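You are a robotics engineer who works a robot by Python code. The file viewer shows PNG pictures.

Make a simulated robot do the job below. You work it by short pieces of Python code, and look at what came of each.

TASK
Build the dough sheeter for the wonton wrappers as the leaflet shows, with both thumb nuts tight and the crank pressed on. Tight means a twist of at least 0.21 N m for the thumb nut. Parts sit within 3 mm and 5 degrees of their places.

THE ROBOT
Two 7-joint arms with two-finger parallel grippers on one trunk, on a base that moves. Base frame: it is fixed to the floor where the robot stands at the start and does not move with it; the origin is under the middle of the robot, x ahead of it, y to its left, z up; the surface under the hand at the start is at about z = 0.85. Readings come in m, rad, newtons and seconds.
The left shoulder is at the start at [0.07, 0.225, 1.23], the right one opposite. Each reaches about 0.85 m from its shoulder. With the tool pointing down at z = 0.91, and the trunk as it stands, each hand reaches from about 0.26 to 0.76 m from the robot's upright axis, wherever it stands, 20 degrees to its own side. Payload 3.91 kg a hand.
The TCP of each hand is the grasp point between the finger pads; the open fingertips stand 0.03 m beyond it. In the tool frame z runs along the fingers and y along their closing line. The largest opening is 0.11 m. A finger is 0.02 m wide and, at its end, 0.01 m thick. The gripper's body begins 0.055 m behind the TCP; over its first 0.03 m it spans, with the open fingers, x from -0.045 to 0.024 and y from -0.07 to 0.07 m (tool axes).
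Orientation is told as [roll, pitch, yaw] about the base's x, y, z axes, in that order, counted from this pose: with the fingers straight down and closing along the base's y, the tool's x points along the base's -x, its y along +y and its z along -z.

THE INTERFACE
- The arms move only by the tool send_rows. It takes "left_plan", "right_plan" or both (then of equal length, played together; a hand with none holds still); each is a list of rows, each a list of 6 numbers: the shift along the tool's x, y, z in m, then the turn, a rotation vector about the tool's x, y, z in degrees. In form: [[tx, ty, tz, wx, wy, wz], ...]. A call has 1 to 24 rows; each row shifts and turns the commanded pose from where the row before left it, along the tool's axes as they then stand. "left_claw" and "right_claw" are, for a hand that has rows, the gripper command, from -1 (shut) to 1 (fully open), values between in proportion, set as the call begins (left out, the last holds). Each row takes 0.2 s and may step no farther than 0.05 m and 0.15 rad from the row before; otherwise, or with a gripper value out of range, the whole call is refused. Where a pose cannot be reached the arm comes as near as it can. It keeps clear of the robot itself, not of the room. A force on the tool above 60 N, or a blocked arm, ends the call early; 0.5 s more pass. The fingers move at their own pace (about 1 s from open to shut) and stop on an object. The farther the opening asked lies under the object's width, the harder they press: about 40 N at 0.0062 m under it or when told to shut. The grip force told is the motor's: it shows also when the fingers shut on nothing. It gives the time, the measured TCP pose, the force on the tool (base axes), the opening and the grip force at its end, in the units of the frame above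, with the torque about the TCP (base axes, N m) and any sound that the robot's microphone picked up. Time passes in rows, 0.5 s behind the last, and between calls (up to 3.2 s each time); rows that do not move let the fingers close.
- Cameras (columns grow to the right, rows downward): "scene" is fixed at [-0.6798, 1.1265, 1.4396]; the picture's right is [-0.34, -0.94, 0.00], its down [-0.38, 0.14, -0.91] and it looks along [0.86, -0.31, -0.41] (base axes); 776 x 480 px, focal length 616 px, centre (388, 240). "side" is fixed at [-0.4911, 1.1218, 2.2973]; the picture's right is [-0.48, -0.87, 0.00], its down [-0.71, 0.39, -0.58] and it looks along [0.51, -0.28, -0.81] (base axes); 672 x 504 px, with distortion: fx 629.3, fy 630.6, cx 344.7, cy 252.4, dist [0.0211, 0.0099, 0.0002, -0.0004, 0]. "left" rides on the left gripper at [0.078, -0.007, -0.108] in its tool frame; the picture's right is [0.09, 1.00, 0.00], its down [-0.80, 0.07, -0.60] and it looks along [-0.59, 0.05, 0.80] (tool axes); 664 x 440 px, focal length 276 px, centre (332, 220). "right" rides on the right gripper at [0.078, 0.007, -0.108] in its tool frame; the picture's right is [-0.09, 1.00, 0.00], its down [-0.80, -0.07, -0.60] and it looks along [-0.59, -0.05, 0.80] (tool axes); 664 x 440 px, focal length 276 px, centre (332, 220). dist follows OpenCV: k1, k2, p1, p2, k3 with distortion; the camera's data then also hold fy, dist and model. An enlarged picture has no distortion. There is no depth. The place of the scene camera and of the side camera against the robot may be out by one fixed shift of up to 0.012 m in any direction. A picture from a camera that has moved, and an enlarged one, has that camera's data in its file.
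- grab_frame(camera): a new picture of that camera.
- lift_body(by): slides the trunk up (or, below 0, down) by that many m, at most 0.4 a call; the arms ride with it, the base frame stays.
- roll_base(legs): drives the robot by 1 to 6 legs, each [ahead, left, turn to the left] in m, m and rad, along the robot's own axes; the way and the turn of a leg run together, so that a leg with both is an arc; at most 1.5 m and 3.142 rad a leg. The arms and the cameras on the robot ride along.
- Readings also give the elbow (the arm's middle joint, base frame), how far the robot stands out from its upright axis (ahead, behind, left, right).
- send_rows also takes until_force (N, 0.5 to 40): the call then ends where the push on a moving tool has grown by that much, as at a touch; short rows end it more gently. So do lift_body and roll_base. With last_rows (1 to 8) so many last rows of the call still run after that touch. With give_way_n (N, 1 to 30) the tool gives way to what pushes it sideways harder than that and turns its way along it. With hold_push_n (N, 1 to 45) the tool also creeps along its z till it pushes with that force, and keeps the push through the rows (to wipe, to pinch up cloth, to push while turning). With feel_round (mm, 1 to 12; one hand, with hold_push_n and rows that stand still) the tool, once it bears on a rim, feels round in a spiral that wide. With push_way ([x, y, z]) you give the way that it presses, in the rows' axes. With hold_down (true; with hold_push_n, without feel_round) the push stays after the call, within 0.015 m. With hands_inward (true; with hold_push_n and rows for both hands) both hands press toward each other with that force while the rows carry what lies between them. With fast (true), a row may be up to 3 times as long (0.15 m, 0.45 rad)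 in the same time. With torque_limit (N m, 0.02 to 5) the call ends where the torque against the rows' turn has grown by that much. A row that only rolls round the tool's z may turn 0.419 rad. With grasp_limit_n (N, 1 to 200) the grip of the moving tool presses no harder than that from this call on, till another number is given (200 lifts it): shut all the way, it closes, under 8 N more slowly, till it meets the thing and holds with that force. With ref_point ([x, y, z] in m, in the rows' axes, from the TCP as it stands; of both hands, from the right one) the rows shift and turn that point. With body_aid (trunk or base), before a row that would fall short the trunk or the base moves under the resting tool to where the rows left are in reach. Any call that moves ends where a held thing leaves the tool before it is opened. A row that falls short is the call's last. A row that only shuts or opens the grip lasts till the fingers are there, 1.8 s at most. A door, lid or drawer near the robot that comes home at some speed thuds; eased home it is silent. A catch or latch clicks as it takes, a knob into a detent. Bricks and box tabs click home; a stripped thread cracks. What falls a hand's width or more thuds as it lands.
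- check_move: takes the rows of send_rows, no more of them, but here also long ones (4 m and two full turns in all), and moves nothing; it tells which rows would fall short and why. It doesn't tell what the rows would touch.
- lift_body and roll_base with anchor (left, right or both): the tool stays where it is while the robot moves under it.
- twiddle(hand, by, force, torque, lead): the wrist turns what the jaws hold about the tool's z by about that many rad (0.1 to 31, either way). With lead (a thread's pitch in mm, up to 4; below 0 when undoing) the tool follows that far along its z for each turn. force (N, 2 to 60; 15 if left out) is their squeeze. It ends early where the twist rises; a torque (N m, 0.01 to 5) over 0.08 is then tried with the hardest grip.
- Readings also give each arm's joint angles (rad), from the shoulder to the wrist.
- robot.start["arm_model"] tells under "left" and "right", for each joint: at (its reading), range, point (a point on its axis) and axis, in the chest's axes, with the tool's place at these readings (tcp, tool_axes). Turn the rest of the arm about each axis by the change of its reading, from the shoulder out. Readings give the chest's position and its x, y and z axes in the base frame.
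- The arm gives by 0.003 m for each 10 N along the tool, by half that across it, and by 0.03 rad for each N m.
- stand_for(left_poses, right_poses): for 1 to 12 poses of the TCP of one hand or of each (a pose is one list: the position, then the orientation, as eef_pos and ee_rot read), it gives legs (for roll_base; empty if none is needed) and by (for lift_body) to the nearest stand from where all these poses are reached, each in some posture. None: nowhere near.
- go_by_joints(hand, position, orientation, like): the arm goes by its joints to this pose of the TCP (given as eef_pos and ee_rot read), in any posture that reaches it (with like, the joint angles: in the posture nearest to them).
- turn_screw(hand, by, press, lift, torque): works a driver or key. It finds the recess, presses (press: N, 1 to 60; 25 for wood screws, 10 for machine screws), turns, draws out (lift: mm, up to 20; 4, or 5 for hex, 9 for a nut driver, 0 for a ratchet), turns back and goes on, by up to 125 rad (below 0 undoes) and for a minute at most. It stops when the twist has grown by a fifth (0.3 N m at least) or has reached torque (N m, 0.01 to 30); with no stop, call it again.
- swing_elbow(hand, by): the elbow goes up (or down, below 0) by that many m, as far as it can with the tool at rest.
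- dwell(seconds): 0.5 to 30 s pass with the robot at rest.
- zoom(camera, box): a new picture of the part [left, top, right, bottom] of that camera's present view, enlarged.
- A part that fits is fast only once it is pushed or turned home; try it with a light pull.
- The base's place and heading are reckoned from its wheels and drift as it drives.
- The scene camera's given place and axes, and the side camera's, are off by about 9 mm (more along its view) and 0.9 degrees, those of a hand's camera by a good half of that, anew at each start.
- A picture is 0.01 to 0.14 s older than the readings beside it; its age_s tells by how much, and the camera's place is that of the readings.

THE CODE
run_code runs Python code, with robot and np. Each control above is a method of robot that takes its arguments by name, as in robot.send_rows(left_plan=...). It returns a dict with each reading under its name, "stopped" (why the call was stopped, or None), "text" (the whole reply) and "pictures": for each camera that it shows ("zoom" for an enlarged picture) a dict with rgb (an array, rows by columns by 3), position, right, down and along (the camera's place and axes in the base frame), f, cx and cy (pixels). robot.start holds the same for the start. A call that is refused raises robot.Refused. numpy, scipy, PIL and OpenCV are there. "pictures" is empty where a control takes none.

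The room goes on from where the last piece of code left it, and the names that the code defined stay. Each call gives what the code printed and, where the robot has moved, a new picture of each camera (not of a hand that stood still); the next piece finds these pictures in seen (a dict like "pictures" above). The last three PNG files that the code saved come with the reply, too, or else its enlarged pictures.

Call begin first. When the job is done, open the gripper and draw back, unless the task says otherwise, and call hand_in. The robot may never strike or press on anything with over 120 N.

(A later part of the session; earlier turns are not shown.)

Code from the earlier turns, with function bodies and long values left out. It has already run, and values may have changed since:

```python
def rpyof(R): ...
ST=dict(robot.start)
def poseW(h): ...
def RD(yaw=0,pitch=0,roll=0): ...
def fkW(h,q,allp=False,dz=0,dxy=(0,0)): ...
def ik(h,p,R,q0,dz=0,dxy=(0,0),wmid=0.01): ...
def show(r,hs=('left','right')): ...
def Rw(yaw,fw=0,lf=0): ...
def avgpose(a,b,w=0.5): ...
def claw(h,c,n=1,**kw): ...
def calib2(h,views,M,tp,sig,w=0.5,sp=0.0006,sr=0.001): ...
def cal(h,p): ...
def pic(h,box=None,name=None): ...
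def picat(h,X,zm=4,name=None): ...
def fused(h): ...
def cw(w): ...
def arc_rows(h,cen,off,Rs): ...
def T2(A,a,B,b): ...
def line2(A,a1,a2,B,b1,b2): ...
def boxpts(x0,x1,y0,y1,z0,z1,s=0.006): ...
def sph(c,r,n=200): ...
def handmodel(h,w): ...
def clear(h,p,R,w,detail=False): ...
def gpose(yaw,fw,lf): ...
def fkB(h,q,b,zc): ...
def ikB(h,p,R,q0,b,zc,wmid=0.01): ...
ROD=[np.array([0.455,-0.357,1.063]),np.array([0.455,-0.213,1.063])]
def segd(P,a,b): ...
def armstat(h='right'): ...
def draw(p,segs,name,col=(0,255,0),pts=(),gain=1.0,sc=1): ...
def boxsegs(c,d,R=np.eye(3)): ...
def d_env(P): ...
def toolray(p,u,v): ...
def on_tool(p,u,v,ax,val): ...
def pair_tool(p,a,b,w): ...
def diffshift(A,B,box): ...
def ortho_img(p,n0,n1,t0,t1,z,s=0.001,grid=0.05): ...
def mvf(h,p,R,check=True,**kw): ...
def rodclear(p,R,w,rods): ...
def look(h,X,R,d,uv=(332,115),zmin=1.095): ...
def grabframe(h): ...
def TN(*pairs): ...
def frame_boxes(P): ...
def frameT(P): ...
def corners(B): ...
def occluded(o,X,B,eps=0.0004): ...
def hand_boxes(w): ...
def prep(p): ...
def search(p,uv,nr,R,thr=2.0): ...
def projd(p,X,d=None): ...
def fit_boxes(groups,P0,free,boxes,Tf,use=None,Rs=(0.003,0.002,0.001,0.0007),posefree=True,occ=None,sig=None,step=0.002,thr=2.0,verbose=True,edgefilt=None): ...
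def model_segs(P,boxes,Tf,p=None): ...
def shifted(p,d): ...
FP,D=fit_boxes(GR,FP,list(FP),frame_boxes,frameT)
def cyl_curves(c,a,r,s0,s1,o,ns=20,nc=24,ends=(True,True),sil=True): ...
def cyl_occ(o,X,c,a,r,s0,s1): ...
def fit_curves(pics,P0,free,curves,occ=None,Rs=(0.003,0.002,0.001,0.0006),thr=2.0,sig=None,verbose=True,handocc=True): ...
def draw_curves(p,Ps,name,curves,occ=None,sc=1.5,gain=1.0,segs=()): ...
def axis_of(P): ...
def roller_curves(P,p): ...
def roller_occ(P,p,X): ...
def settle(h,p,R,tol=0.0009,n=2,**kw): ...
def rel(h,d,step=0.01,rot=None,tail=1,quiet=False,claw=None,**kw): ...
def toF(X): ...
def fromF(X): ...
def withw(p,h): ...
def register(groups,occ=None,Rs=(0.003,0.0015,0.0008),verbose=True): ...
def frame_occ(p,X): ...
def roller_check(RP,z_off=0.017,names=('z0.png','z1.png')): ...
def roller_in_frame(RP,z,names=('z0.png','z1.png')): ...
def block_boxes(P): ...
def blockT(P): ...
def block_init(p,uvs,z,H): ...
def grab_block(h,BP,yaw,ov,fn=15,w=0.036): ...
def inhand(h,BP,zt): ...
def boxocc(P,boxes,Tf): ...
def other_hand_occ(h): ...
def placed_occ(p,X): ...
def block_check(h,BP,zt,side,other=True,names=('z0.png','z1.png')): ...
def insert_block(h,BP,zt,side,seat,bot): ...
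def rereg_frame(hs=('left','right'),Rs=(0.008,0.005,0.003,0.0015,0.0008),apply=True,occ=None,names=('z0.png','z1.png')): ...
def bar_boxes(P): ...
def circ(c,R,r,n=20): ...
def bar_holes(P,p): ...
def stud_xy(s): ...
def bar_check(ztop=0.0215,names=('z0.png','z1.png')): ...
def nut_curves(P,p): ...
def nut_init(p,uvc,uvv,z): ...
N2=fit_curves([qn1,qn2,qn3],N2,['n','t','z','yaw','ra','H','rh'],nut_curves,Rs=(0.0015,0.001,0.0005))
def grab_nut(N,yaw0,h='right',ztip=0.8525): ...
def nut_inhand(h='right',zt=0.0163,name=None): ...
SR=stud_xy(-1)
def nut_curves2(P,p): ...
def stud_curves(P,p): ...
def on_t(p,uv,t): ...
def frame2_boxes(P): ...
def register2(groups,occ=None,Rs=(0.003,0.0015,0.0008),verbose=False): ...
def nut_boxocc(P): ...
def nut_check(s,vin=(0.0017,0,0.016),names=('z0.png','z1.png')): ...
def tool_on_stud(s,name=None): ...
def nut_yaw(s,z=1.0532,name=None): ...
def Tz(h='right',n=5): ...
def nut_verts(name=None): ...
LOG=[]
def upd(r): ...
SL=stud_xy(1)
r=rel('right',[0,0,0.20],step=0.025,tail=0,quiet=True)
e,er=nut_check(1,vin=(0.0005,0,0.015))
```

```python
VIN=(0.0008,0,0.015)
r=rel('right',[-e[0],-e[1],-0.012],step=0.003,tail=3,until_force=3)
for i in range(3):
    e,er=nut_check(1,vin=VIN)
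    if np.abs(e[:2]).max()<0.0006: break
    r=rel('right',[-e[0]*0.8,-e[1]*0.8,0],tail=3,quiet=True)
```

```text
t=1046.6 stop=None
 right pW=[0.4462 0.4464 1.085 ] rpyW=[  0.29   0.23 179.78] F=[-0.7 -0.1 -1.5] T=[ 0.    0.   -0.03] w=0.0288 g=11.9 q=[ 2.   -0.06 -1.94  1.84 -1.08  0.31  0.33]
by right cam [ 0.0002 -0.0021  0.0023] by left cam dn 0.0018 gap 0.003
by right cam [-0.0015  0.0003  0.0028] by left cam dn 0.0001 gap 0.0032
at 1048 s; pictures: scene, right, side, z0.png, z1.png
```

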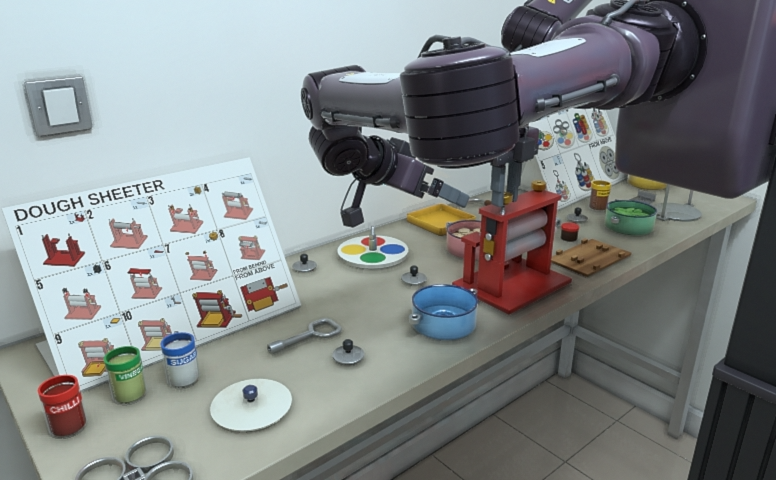

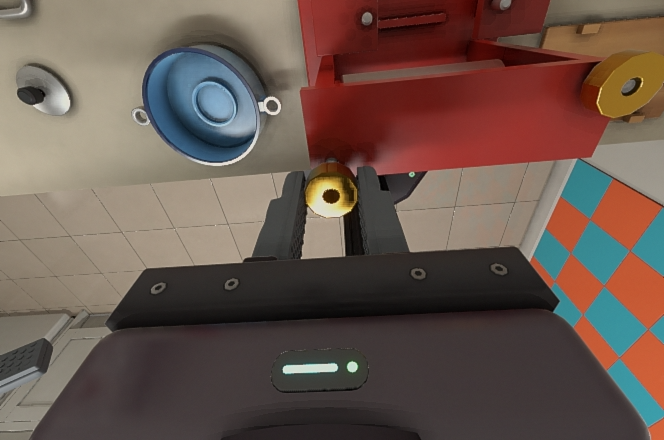

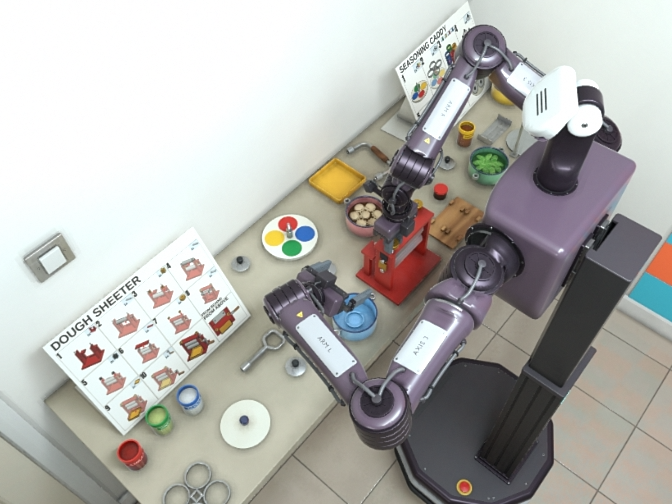

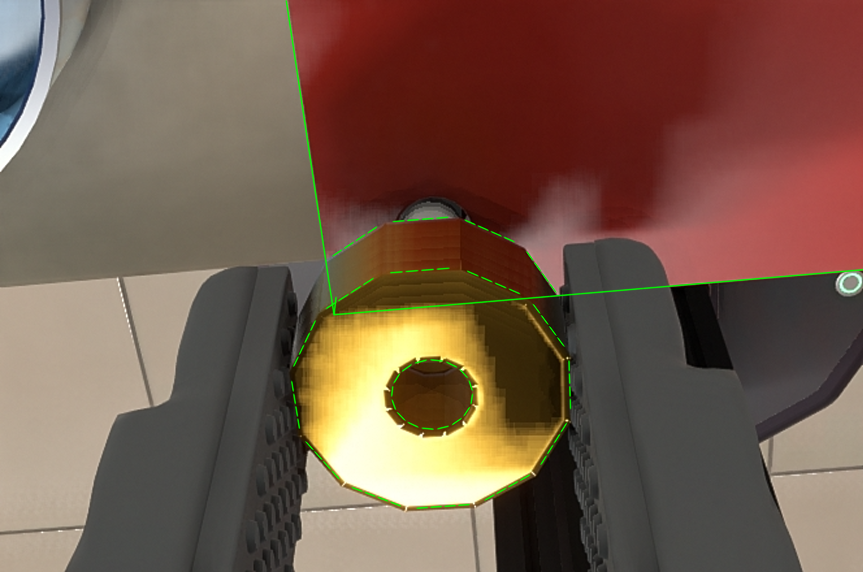

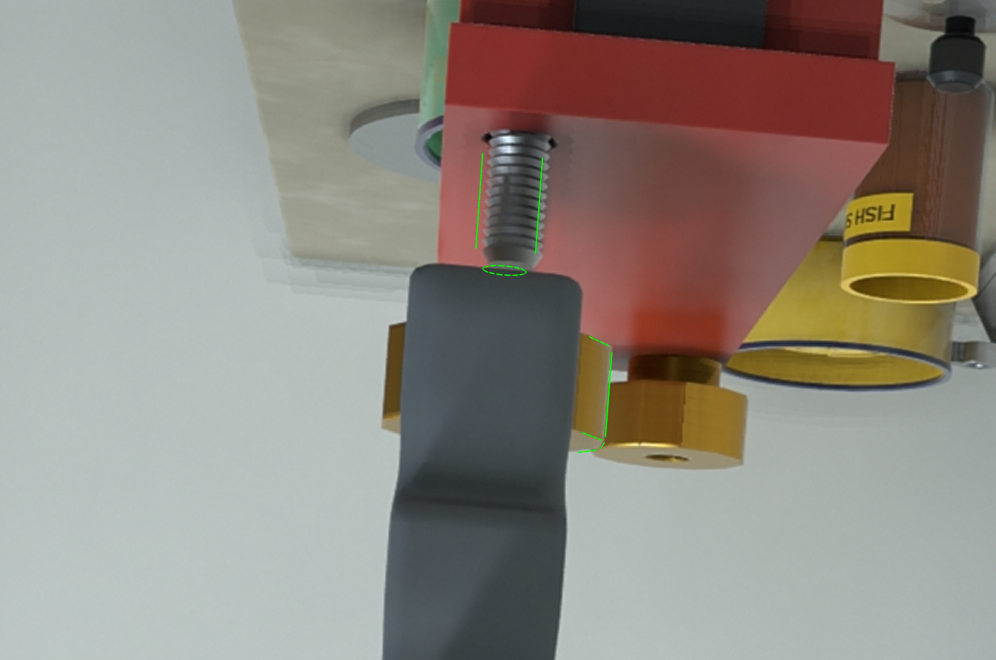

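```python
r=rel('right',[0.0008,0,-0.001],step=0.001,tail=2,until_force=3)
if not r['stopped']: r=rel('right',[0,0,-0.009],step=0.0006,until_force=3.5,tail=2)
e,er=nut_check(1,vin=VIN)
```

```text
t=1048.5 stop=None
 right pW=[0.4464 0.4483 1.0847] rpyW=[  0.29   0.23 179.78] F=[ 0.  -0.1 -0.2] T=[-0.01  0.04  0.  ] w=0.0288 g=11.8 q=[ 2.   -0.06 -1.94  1.84 -1.08  0.31  0.34]
t=1052.1 stop=None
 right pW=[0.4452 0.4493 1.0761] rpyW=[  0.29   0.23 179.78] F=[ 0.4 -0.6 -0.1] T=[ 0.03 -0.01  0.01] w=0.0288 g=11.5 q=[ 1.98 -0.07 -1.95  1.84 -1.07  0.29  0.34]
by right cam [-0.0012  0.     -0.0076] by left cam dn 0.0005 gap -0.007
at 1052 s; pictures: scene, right, side, z0.png, z1.png
```

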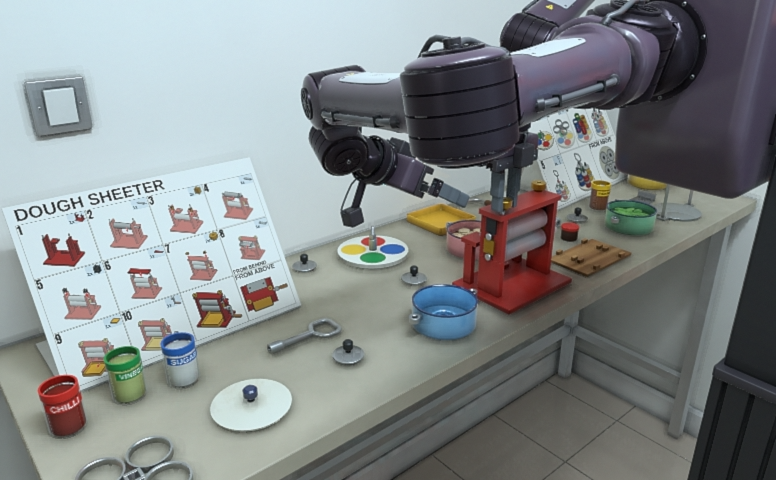

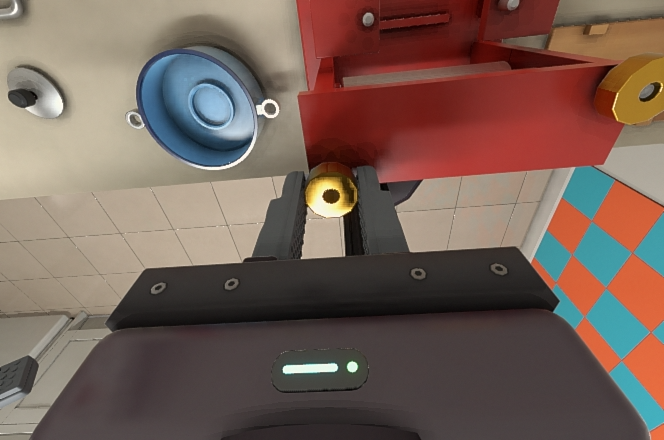

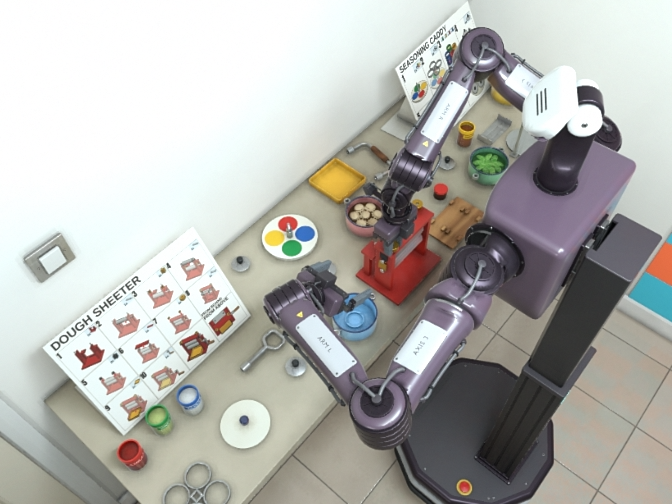

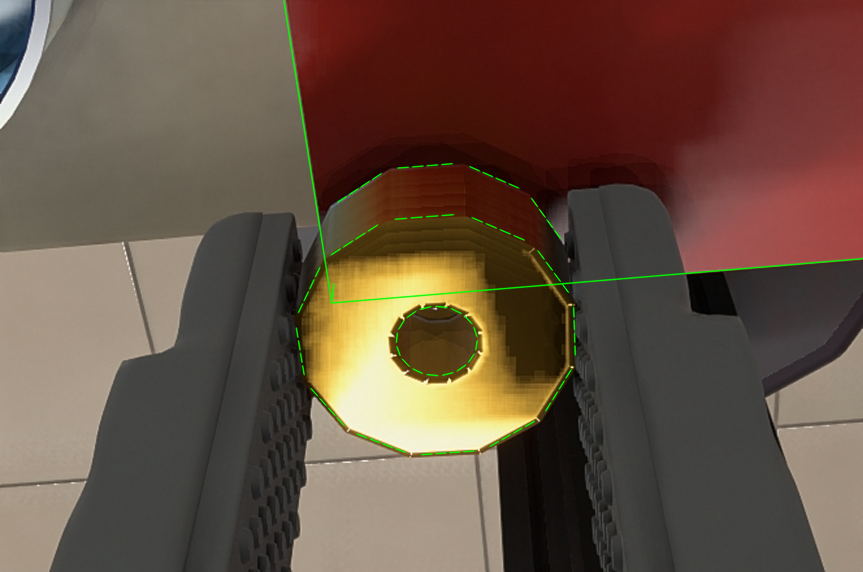

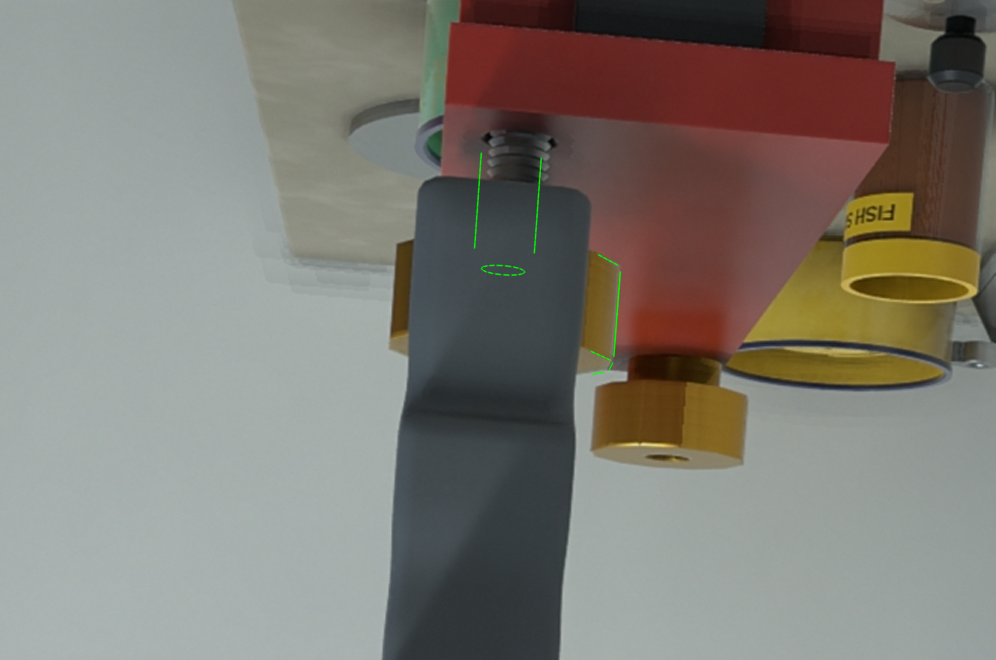

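```python
r=rel('right',[0.0005,0,-0.007],step=0.0005,until_force=4,tail=2)
e,er=nut_check(1,vin=VIN,names=())
if r['stopped']:
    r=claw('right',cw(0.038),5);show(r,('right',))
    d=tool_on_stud(1,'z0.png');picat('left',np.r_[SL,1.05],6,'z1.png')
```

```text
t=1054.9 stop=stopped in row 12 (right hand): the force on the tool changed by as much as was asked; the commanded pose now lies on the row's line, as far along as the tool got
 right pW=[0.4453 0.4495 1.0719] rpyW=[  0.11   0.11 179.89] F=[-1.2  2.1 -1.3] T=[ 0.02 -0.04 -0.05] w=0.0288 g=11.3 q=[ 1.97 -0.07 -1.96  1.83 -1.07  0.28  0.33]
 >stopped in row 12 (right hand): the force on the tool changed by as much as was asked; the commanded pose now lies on the row's line, as far along as the tool got
by right cam [-0.0006  0.0004 -0.0116] by left cam dn 0.0004 gap -0.0115
t=1056.3 stop=None
 right pW=[0.4455 0.449  1.0715] rpyW=[  0.23   0.11 179.89] F=[-0.3 -0.3  0. ] T=[ 0.   -0.02 -0.02] w=0.0376 g=0.1 q=[ 1.97 -0.07 -1.96  1.83 -1.07  0.28  0.33]
TCP-stud [-0.0012  0.      0.021 ]
at 1056 s; pictures: scene, right, side, z0.png, z1.png
```

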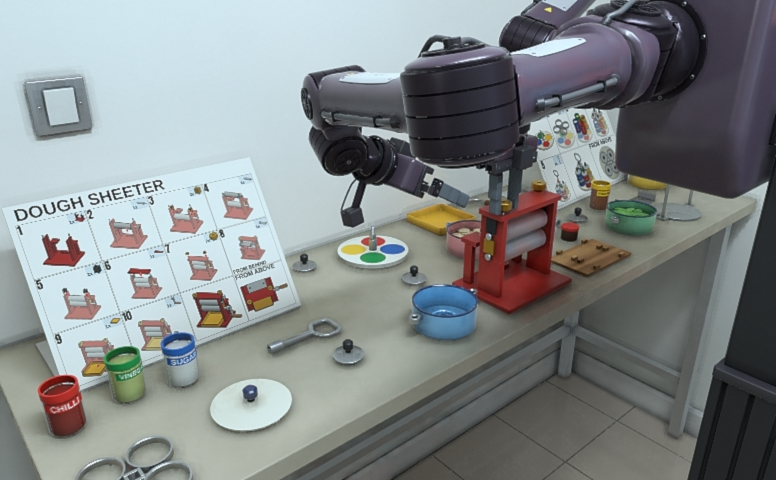

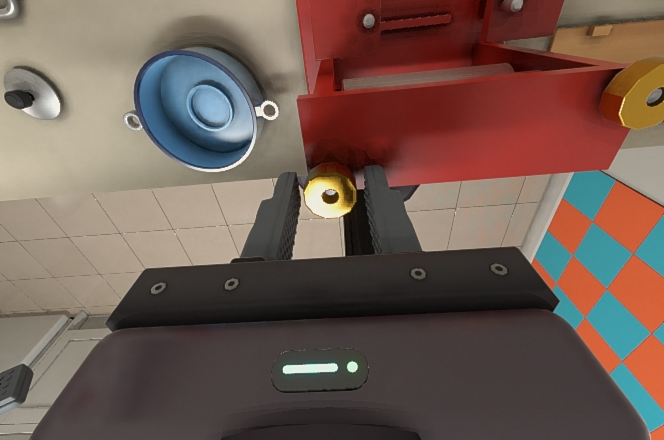

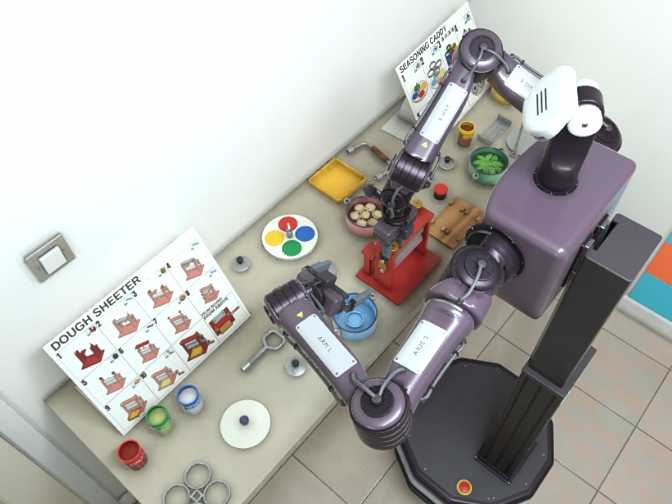

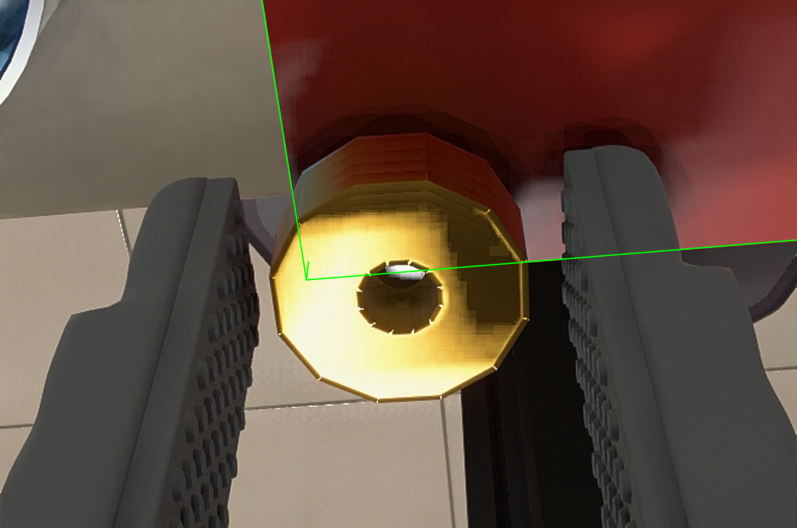

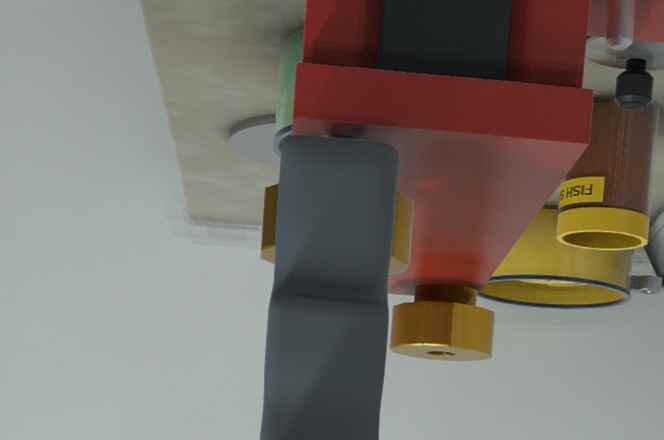

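```python
r=rel('right',[0.0007,0.0007,0.001],tail=2)
r=upd(robot.twiddle(hand='right',by=15.7,force=12,torque=0.3,lead=1.25));show(r,('right',))
d=tool_on_stud(1,'z0.png');picat('left',np.r_[SL,1.05],6,'z1.png')
```

```text
t=1057.1 stop=None
 right pW=[0.4468 0.4506 1.0713] rpyW=[   0.23    0.11 -179.99] F=[0.1 0.  0.8] T=[-0.03 -0.01  0.01] w=0.0376 g=0.0 q=[ 1.97 -0.08 -1.96  1.82 -1.07  0.29  0.33]
t=1119.0 stop=None
 right pW=[0.4488 0.4486 1.0701] rpyW=[  0.29   0.11 179.61] F=[ 0.8  0.1 -0.2] T=[-0.01  0.    0.01] w=0.0447 g=0.0 q=[ 1.82 -0.03 -1.84  1.79 -1.25  0.18  0.26]
 >fingers rolled: 15.708
 >strokes: 7
TCP-stud [ 0.0001 -0.0003  0.0203]
at 1119 s; pictures: scene, right, side, z0.png, z1.png
```

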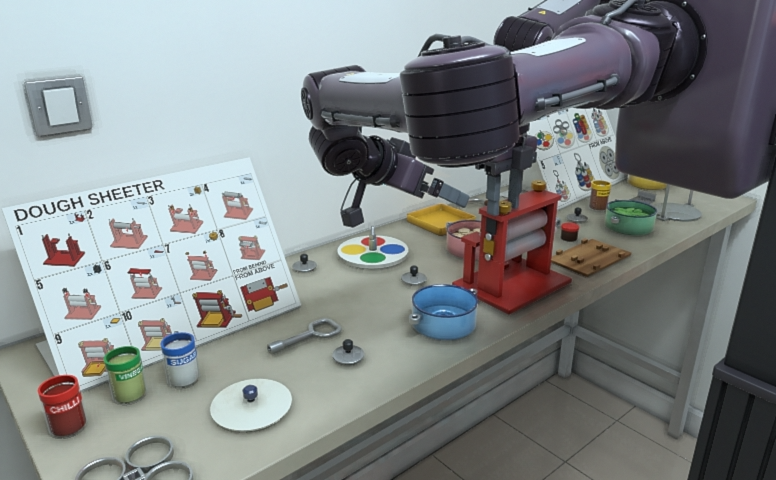

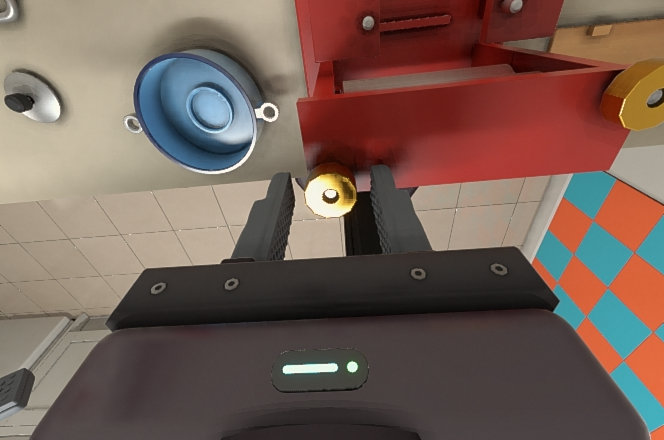

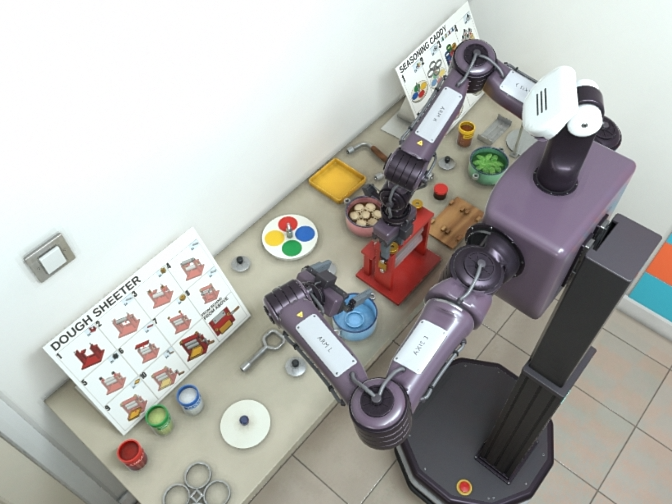

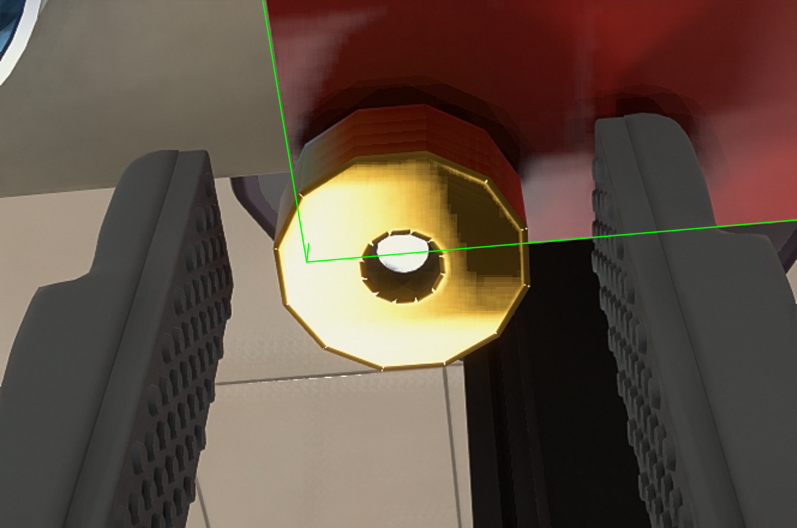

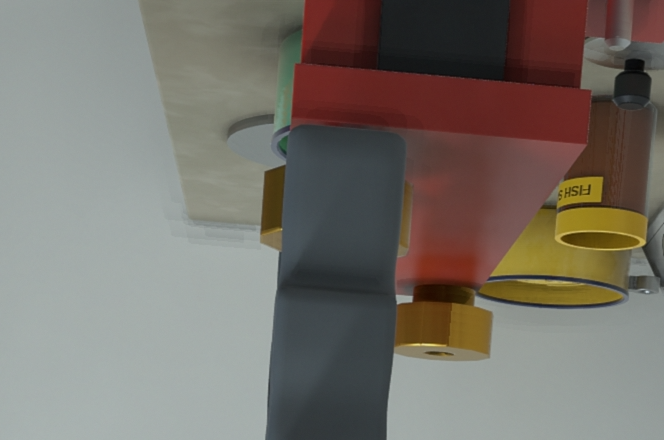

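```python
r=rel('right',[-0.0008,0.0005,0],tail=2,quiet=True)
r=upd(robot.twiddle(hand='right',by=18,force=12,torque=0.3,lead=1.25));show(r,('right',))
d=tool_on_stud(1,'z0.png');picat('left',np.r_[SL,1.05],6,'z1.png')
```

```text
t=1190.0 stop=the twist at the wrist rose to the torque asked for
 right pW=[0.4474 0.4481 1.0676] rpyW=[   0.29   -0.52 -178.68] F=[-0.2  0.3  0.1] T=[-0.   -0.03  0.02] w=0.0443 g=0.0 q=[ 1.74 -0.01 -1.78  1.77 -1.34  0.13  0.19]
 >fingers rolled: 12.427
 >strokes: 8
 >stopped: the twist at the wrist rose to the torque asked for
TCP-stud [-0.0005 -0.0001  0.0182]
at 1190 s; pictures: scene, side, z0.png, z1.png
```

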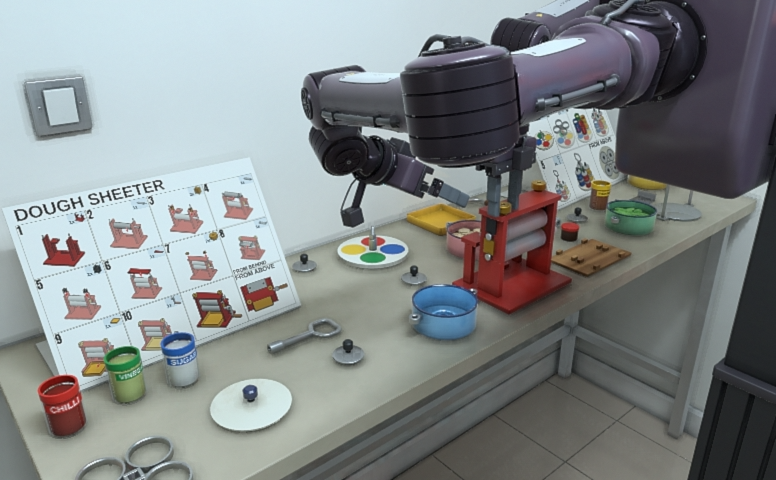

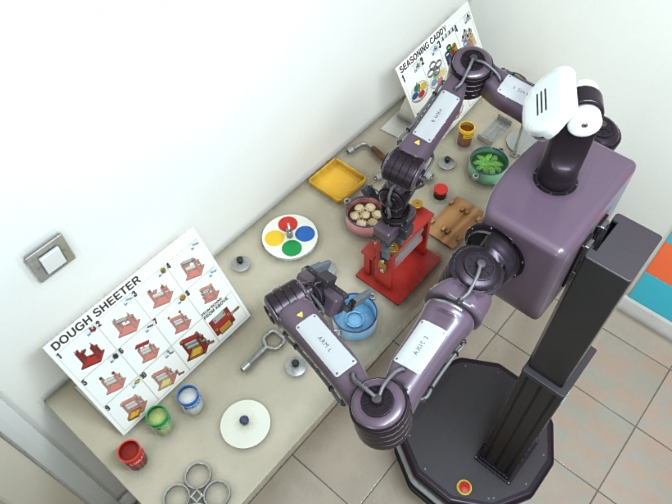

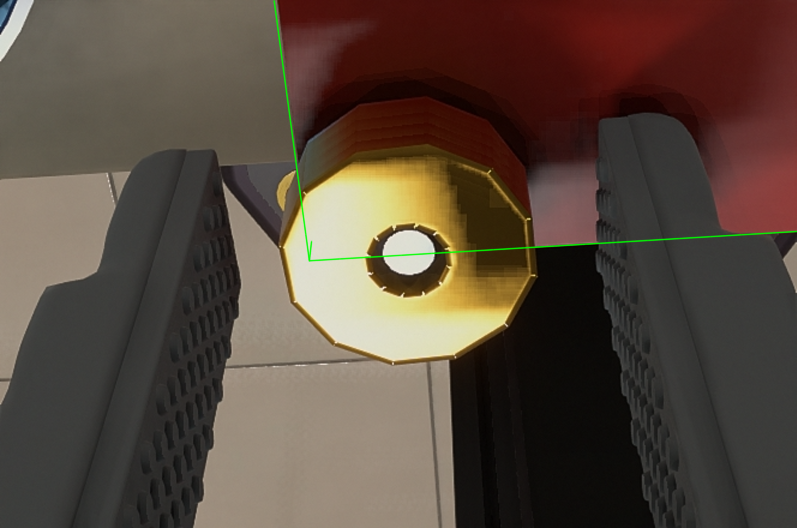

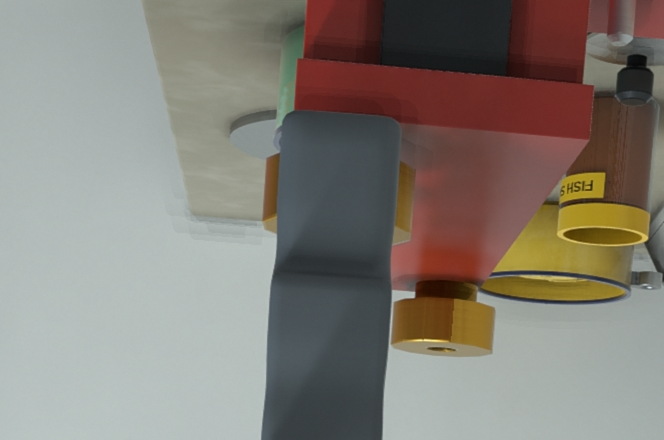

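```python
r=rel('right',[0,0.0003,0.001],tail=1,quiet=True)
print('free Tz',Tz(n=3))
r=claw('right',-1,6,grasp_limit_n=40);show(r,('right',));print('gripped Tz',Tz(n=3))
y0=np.degrees(rpyof(poseW('right')[1])[2])
r=upd(robot.send_rows(right_plan=[[0,0,0,0,0,0.5]]*16,torque_limit=0.27));show(r,('right',));print('turned',y0-np.degrees(rpyof(poseW('right')[1])[2]))
for i in range(4):
    r=upd(robot.send_rows(right_plan=[[0,0,0,0,0,1.0]]*2));t0=r['right_wrist_torque'][2];t=Tz(n=2)
    print(i,'yaw %.2f'%np.degrees(rpyof(poseW('right')[1])[2]),'Tz %.2f %.3f'%(t0,t),r['right_force'],r['right_grip_width'],r['stopped'])
q=nut_verts('a.png')
```

```text
free Tz -0.01
t=1193.9 stop=None
 right pW=[0.4484 0.4497 1.07  ] rpyW=[   0.17   -0.29 -178.62] F=[0.4 0.8 3. ] T=[ 0.08 -0.07  0.05] w=0.0283 g=39.7 q=[ 1.77 -0.02 -1.79  1.78 -1.31  0.15  0.2 ]
gripped Tz 0.023333333333333334
t=1196.4 stop=stopped in row 3 (right hand): the torque grew by the amount asked; the commanded pose is now the measured one
 right pW=[0.4485 0.4496 1.07  ] rpyW=[   0.06   -0.4  -178.96] F=[-0.2  1.6  0.4] T=[ 0.09 -0.02 -0.05] w=0.0283 g=40.4 q=[ 1.8  -0.02 -1.83  1.79 -1.26  0.18  0.22]
 >stopped in row 3 (right hand): the torque grew by the amount asked; the commanded pose is now the measured one
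turned 0.34377467707849974
0 yaw 179.20 Tz 0.37 0.175 [-0.5, -2.5, 2.6] 0.0283 None
1 yaw 177.31 Tz 0.34 0.185 [-0.6, -2.0, 2.8] 0.0283 None
2 yaw 175.19 Tz 0.20 0.145 [-1.1, -3.8, 0.1] 0.0283 None
3 yaw 173.13 Tz 0.41 0.180 [-1.9, -2.8, -2.8] 0.0283 None
at 1204 s; pictures: scene, right, side, a.png
```

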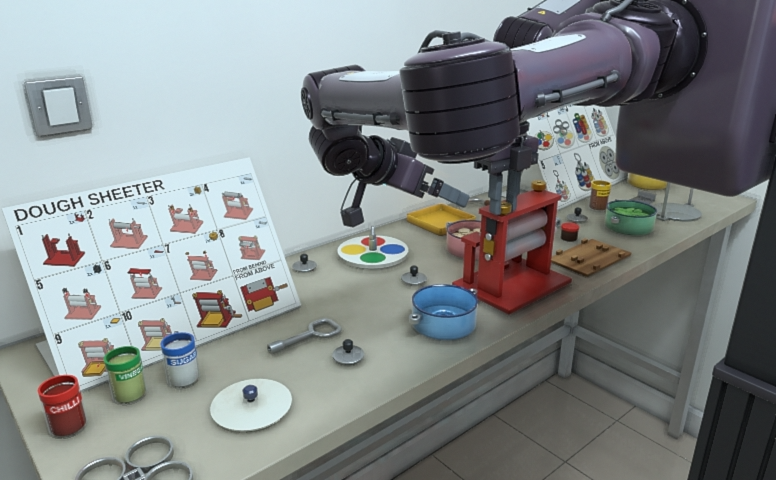

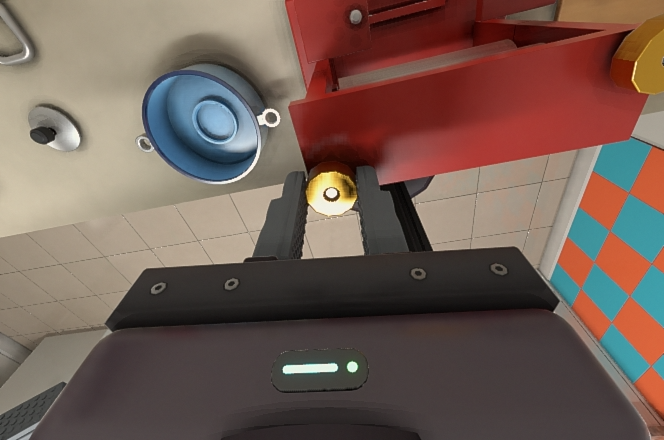

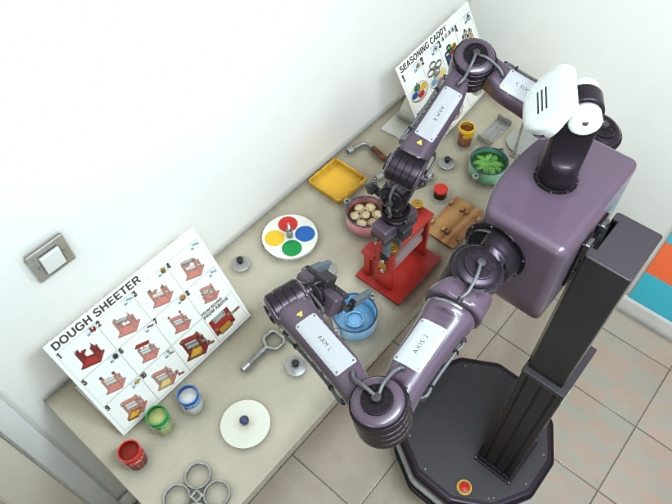

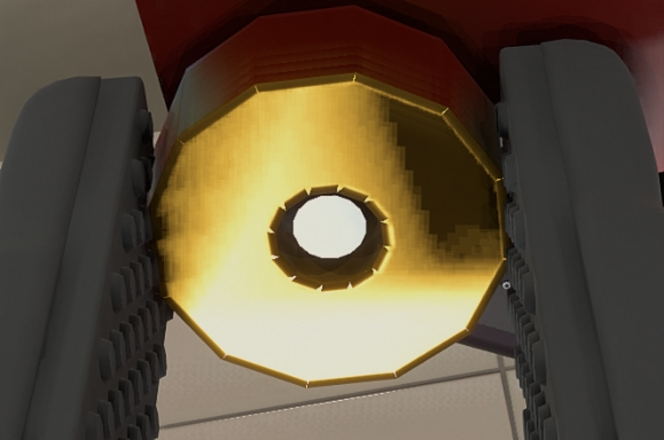

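```python
r=claw('right',cw(0.045),6);show(r,('right',))
r=rel('right',[0,0,0.055],step=0.01,tail=2,quiet=True)
picat('left',np.r_[SL,1.04],5,'z1.png')
q0=np.array(ST['right_joint angles']);q0=np.array([1.6,0.8,-2.1,1.2,-1.0,0.2,-1.2])
for p in ([0.578,-0.202,0.885],[0.578,-0.202,1.0],[0.578,-0.202,1.12],[0.56,-0.26,1.0]):
    q,e,m=ik('right',np.array(p),RD(180),q0);pts=fkW('right',q,True)[2]
    print(p,q.round(2),round(e,3),round(m,2),'elbow',pts[3].round(2),'j5',pts[4].round(2),[round(segd(x,pts[3],pts[4]),3) for x in ROD],clear('right',np.array(p),RD(180),0.034,True)[:2])
```

```text
t=1206.0 stop=None
 right pW=[0.4482 0.4502 1.0697] rpyW=[  0.06  -0.46 173.13] F=[ 0.7 -0.9  0.2] T=[0.   0.03 0.01] w=0.0452 g=0.2 q=[ 1.82 -0.03 -1.85  1.79 -1.24  0.19  0.37]
[0.578, -0.202, 0.885] [ 1.2   0.97 -1.79  0.72 -1.06  0.24 -1.74] 0.0 0.4 elbow [ 0.34 -0.09  1.28] j5 [ 0.58 -0.18  1.15] [np.float64(0.229), np.float64(0.144)] [(np.float64(69.9), ('cam', 'leaf')), (np.float64(99.7), ('fing', 'leaf'))]
[0.578, -0.202, 1.0] [ 1.6   1.15 -1.97  1.01 -1.26  0.21 -1.68] 0.0 0.21 elbow [ 0.31 -0.12  1.35] j5 [ 0.58 -0.19  1.26] [np.float64(0.29), np.float64(0.231)] [(np.float64(124.3), ('cam', 'leaf')), (np.float64(145.7), ('fing', 'leaf'))]
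[0.578, -0.202, 1.12] [ 2.1   1.13 -2.3   1.08 -1.45  0.31 -1.68] 0.001 0.01 elbow [ 0.3  -0.12  1.41] j5 [ 0.58 -0.18  1.38] [np.float64(0.381), np.float64(0.333)] [(np.float64(185.4), ('cam', 'leaf')), (np.float64(200.0), ('cam', 'back'))]
[0.56, -0.26, 1.0] [ 1.58  1.12 -2.01  0.78 -1.25  0.31 -1.86] 0.0 0.21 elbow [ 0.32 -0.12  1.34] j5 [ 0.57 -0.24  1.26] [np.float64(0.257), np.float64(0.223)] [(np.float64(130.0), ('fing', 'pot')), (np.float64(140.2), ('cam', 'leaf'))]
at 1208 s; pictures: scene, right, side, z1.png
```

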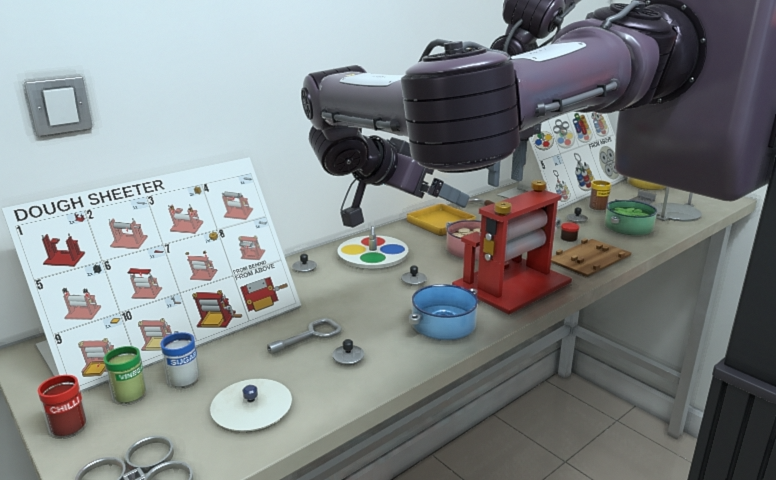

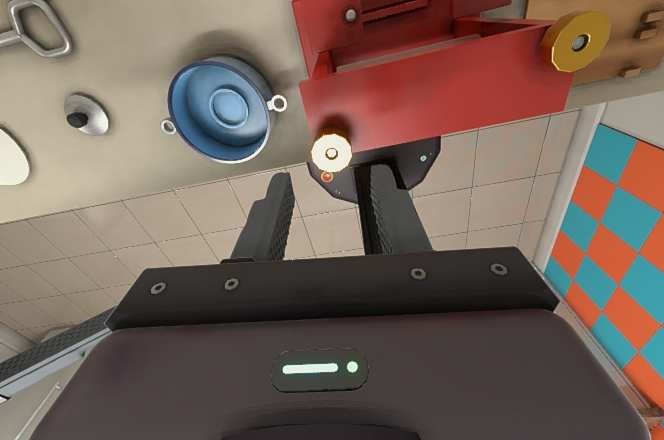

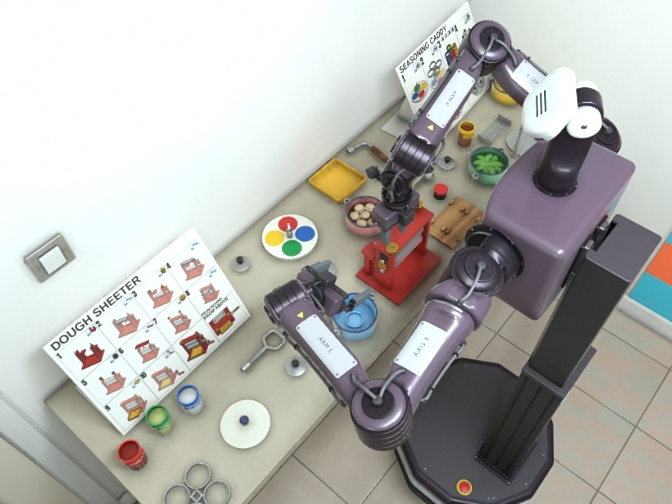

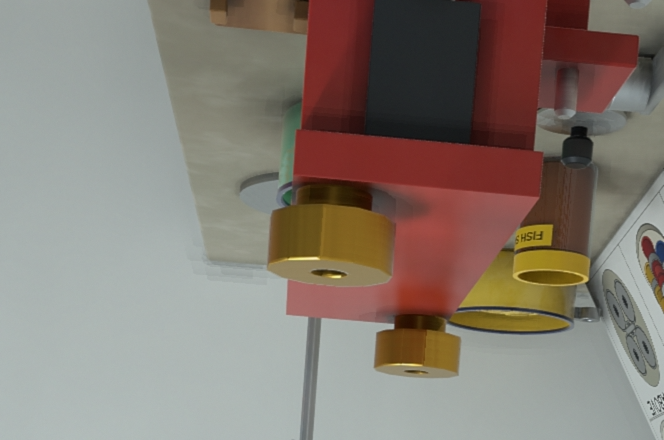

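```python
mvf('right',[0.53,0.374,1.115],RD(180),tail=3,quiet=True,claw=cw(0.03))
print(look('left',[0.52,0.42,0.97],Rw(-90,0,-45),0.33,(332,130),zmin=1.05));show(ST,('left',))
nutocc=lambda p,X:np.any([nut_boxocc(dict(n=stud_xy(s)[0],t=stud_xy(s)[1],z=1.0532,yaw=0.))(p,X) for s in(1,-1)],axis=0)
allocc=lambda p,X:placed_occ(p,X)|nutocc(p,X)
gr=[withw(picat('right',[0.52,0.374,0.96],3),'right'),withw(picat('right',[0.48,0.374,0.96],1.6),'right')]
gl=[withw(picat('left',[0.52,0.40,0.97],5),'left'),withw(picat('left',[0.48,0.42,0.96],2),'left')]
Q,D=fit_boxes([gr,gl],FP,['n','t','yaw'],frame2_boxes,frameT,Rs=(0.003,0.0015,0.0008),occ=allocc,step=0.0015)
print(FP['n'],FP['t'],FP['yaw'])
gr,gl=register2([gr,gl],occ=allocc)
def pin_curves(P,p):
    c=np.array([P['n'],P['t'],P['z']]);a=np.array([0,0,1.])
    return cyl_curves(c,a,P['r'],0.9605-P['z'],-0.002,p['position'],12,16,(False,True))
PIN={}
for s,xy in((-1,(0.5212,0.3288)),(1,(0.5213,0.4189))):
    PIN[s]=fit_curves([gr[0],gl[0]],dict(n=xy[0],t=xy[1],z=0.974,r=0.003),['n','t','z','r'],pin_curves,Rs=(0.0015,0.001,0.0005),sig=dict(z=0.002,r=0.0005));print(toF([PIN[s]['n'],PIN[s]['t'],0]))
for q,nm in zip((gr[0],gl[0]),('z0.png','z1.png')): draw_curves(q,list(PIN.values()),nm,pin_curves,segs=model_segs(FP,frame2_boxes,frameT,q),sc=1.5)
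mvf('right',[0.56,0.05,1.11],RD(180),tail=0,quiet=True)
mvf('right',[0.57,-0.23,1.04],RD(180),tail=3);armstat()
qf1=withw(picat('right',[0.564,-0.262,0.855],2.5,'a.png'),'right')
```

```text
True
t=1212.0 stop=None
 left pW=[0.5161 0.5796 1.0963] rpyW=[  0.29 -45.09 -90.27] F=[-0.3 -0.7 -0.1] T=[0.04 0.02 0.  ] w=0.1095 g=0.1 q=[ 1.75  1.37 -1.94  2.01 -0.87  0.57  0.76]
{'n': 0.4666, 't': 0.3734, 'yaw': 0.0048} n 2965
[[ 0.2  0.1 -0.2 -0.6  1.5  0. ]
 [-0.2 -0.1  0.8  0.1 -0.8 -0.1]]
0.4657193350900958 0.37372204674400666 0.007029017120902619
{'n': 0.522, 't': 0.329, 'z': 0.9746, 'r': 0.0034} n 45 med err mm 0.05
[ 0.056  -0.0451  0.    ]
{'n': 0.5213, 't': 0.4189, 'z': 0.9747, 'r': 0.0035} n 46 med err mm 0.05
[0.0559 0.0448 0.    ]
t=1220.2 stop=None
 right pW=[ 0.5686 -0.2301  1.0373] rpyW=[  -0.11    0.06 -179.82] F=[0.6 0.3 0.5] T=[-0.06  0.01  0.01] w=0.0304 g=0.0 q=[ 1.86  1.17 -2.25  1.01 -1.27  0.31 -1.71]
  fused [ 0.5679 -0.23    1.0384] err mm [-2.1 -0.  -1.6] deg [0.12 0.02 0.15]
 elbow [ 0.303 -0.128  1.374] j5 [ 0.567 -0.211  1.3  ] rod-forearm [np.float64(0.3), np.float64(0.259)] out [0.568, 0.265, 0.585, 0.657] base [0.104 0.369 0.007] hand [(np.float64(150.4), ('cam', 'leaf')), (np.float64(166.7), ('fing', 'pot')), (np.float64(171.6), ('fing', 'leaf'))]
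at 1220 s; pictures: scene, right, left, side, z0.png, z1.png, a.png
```

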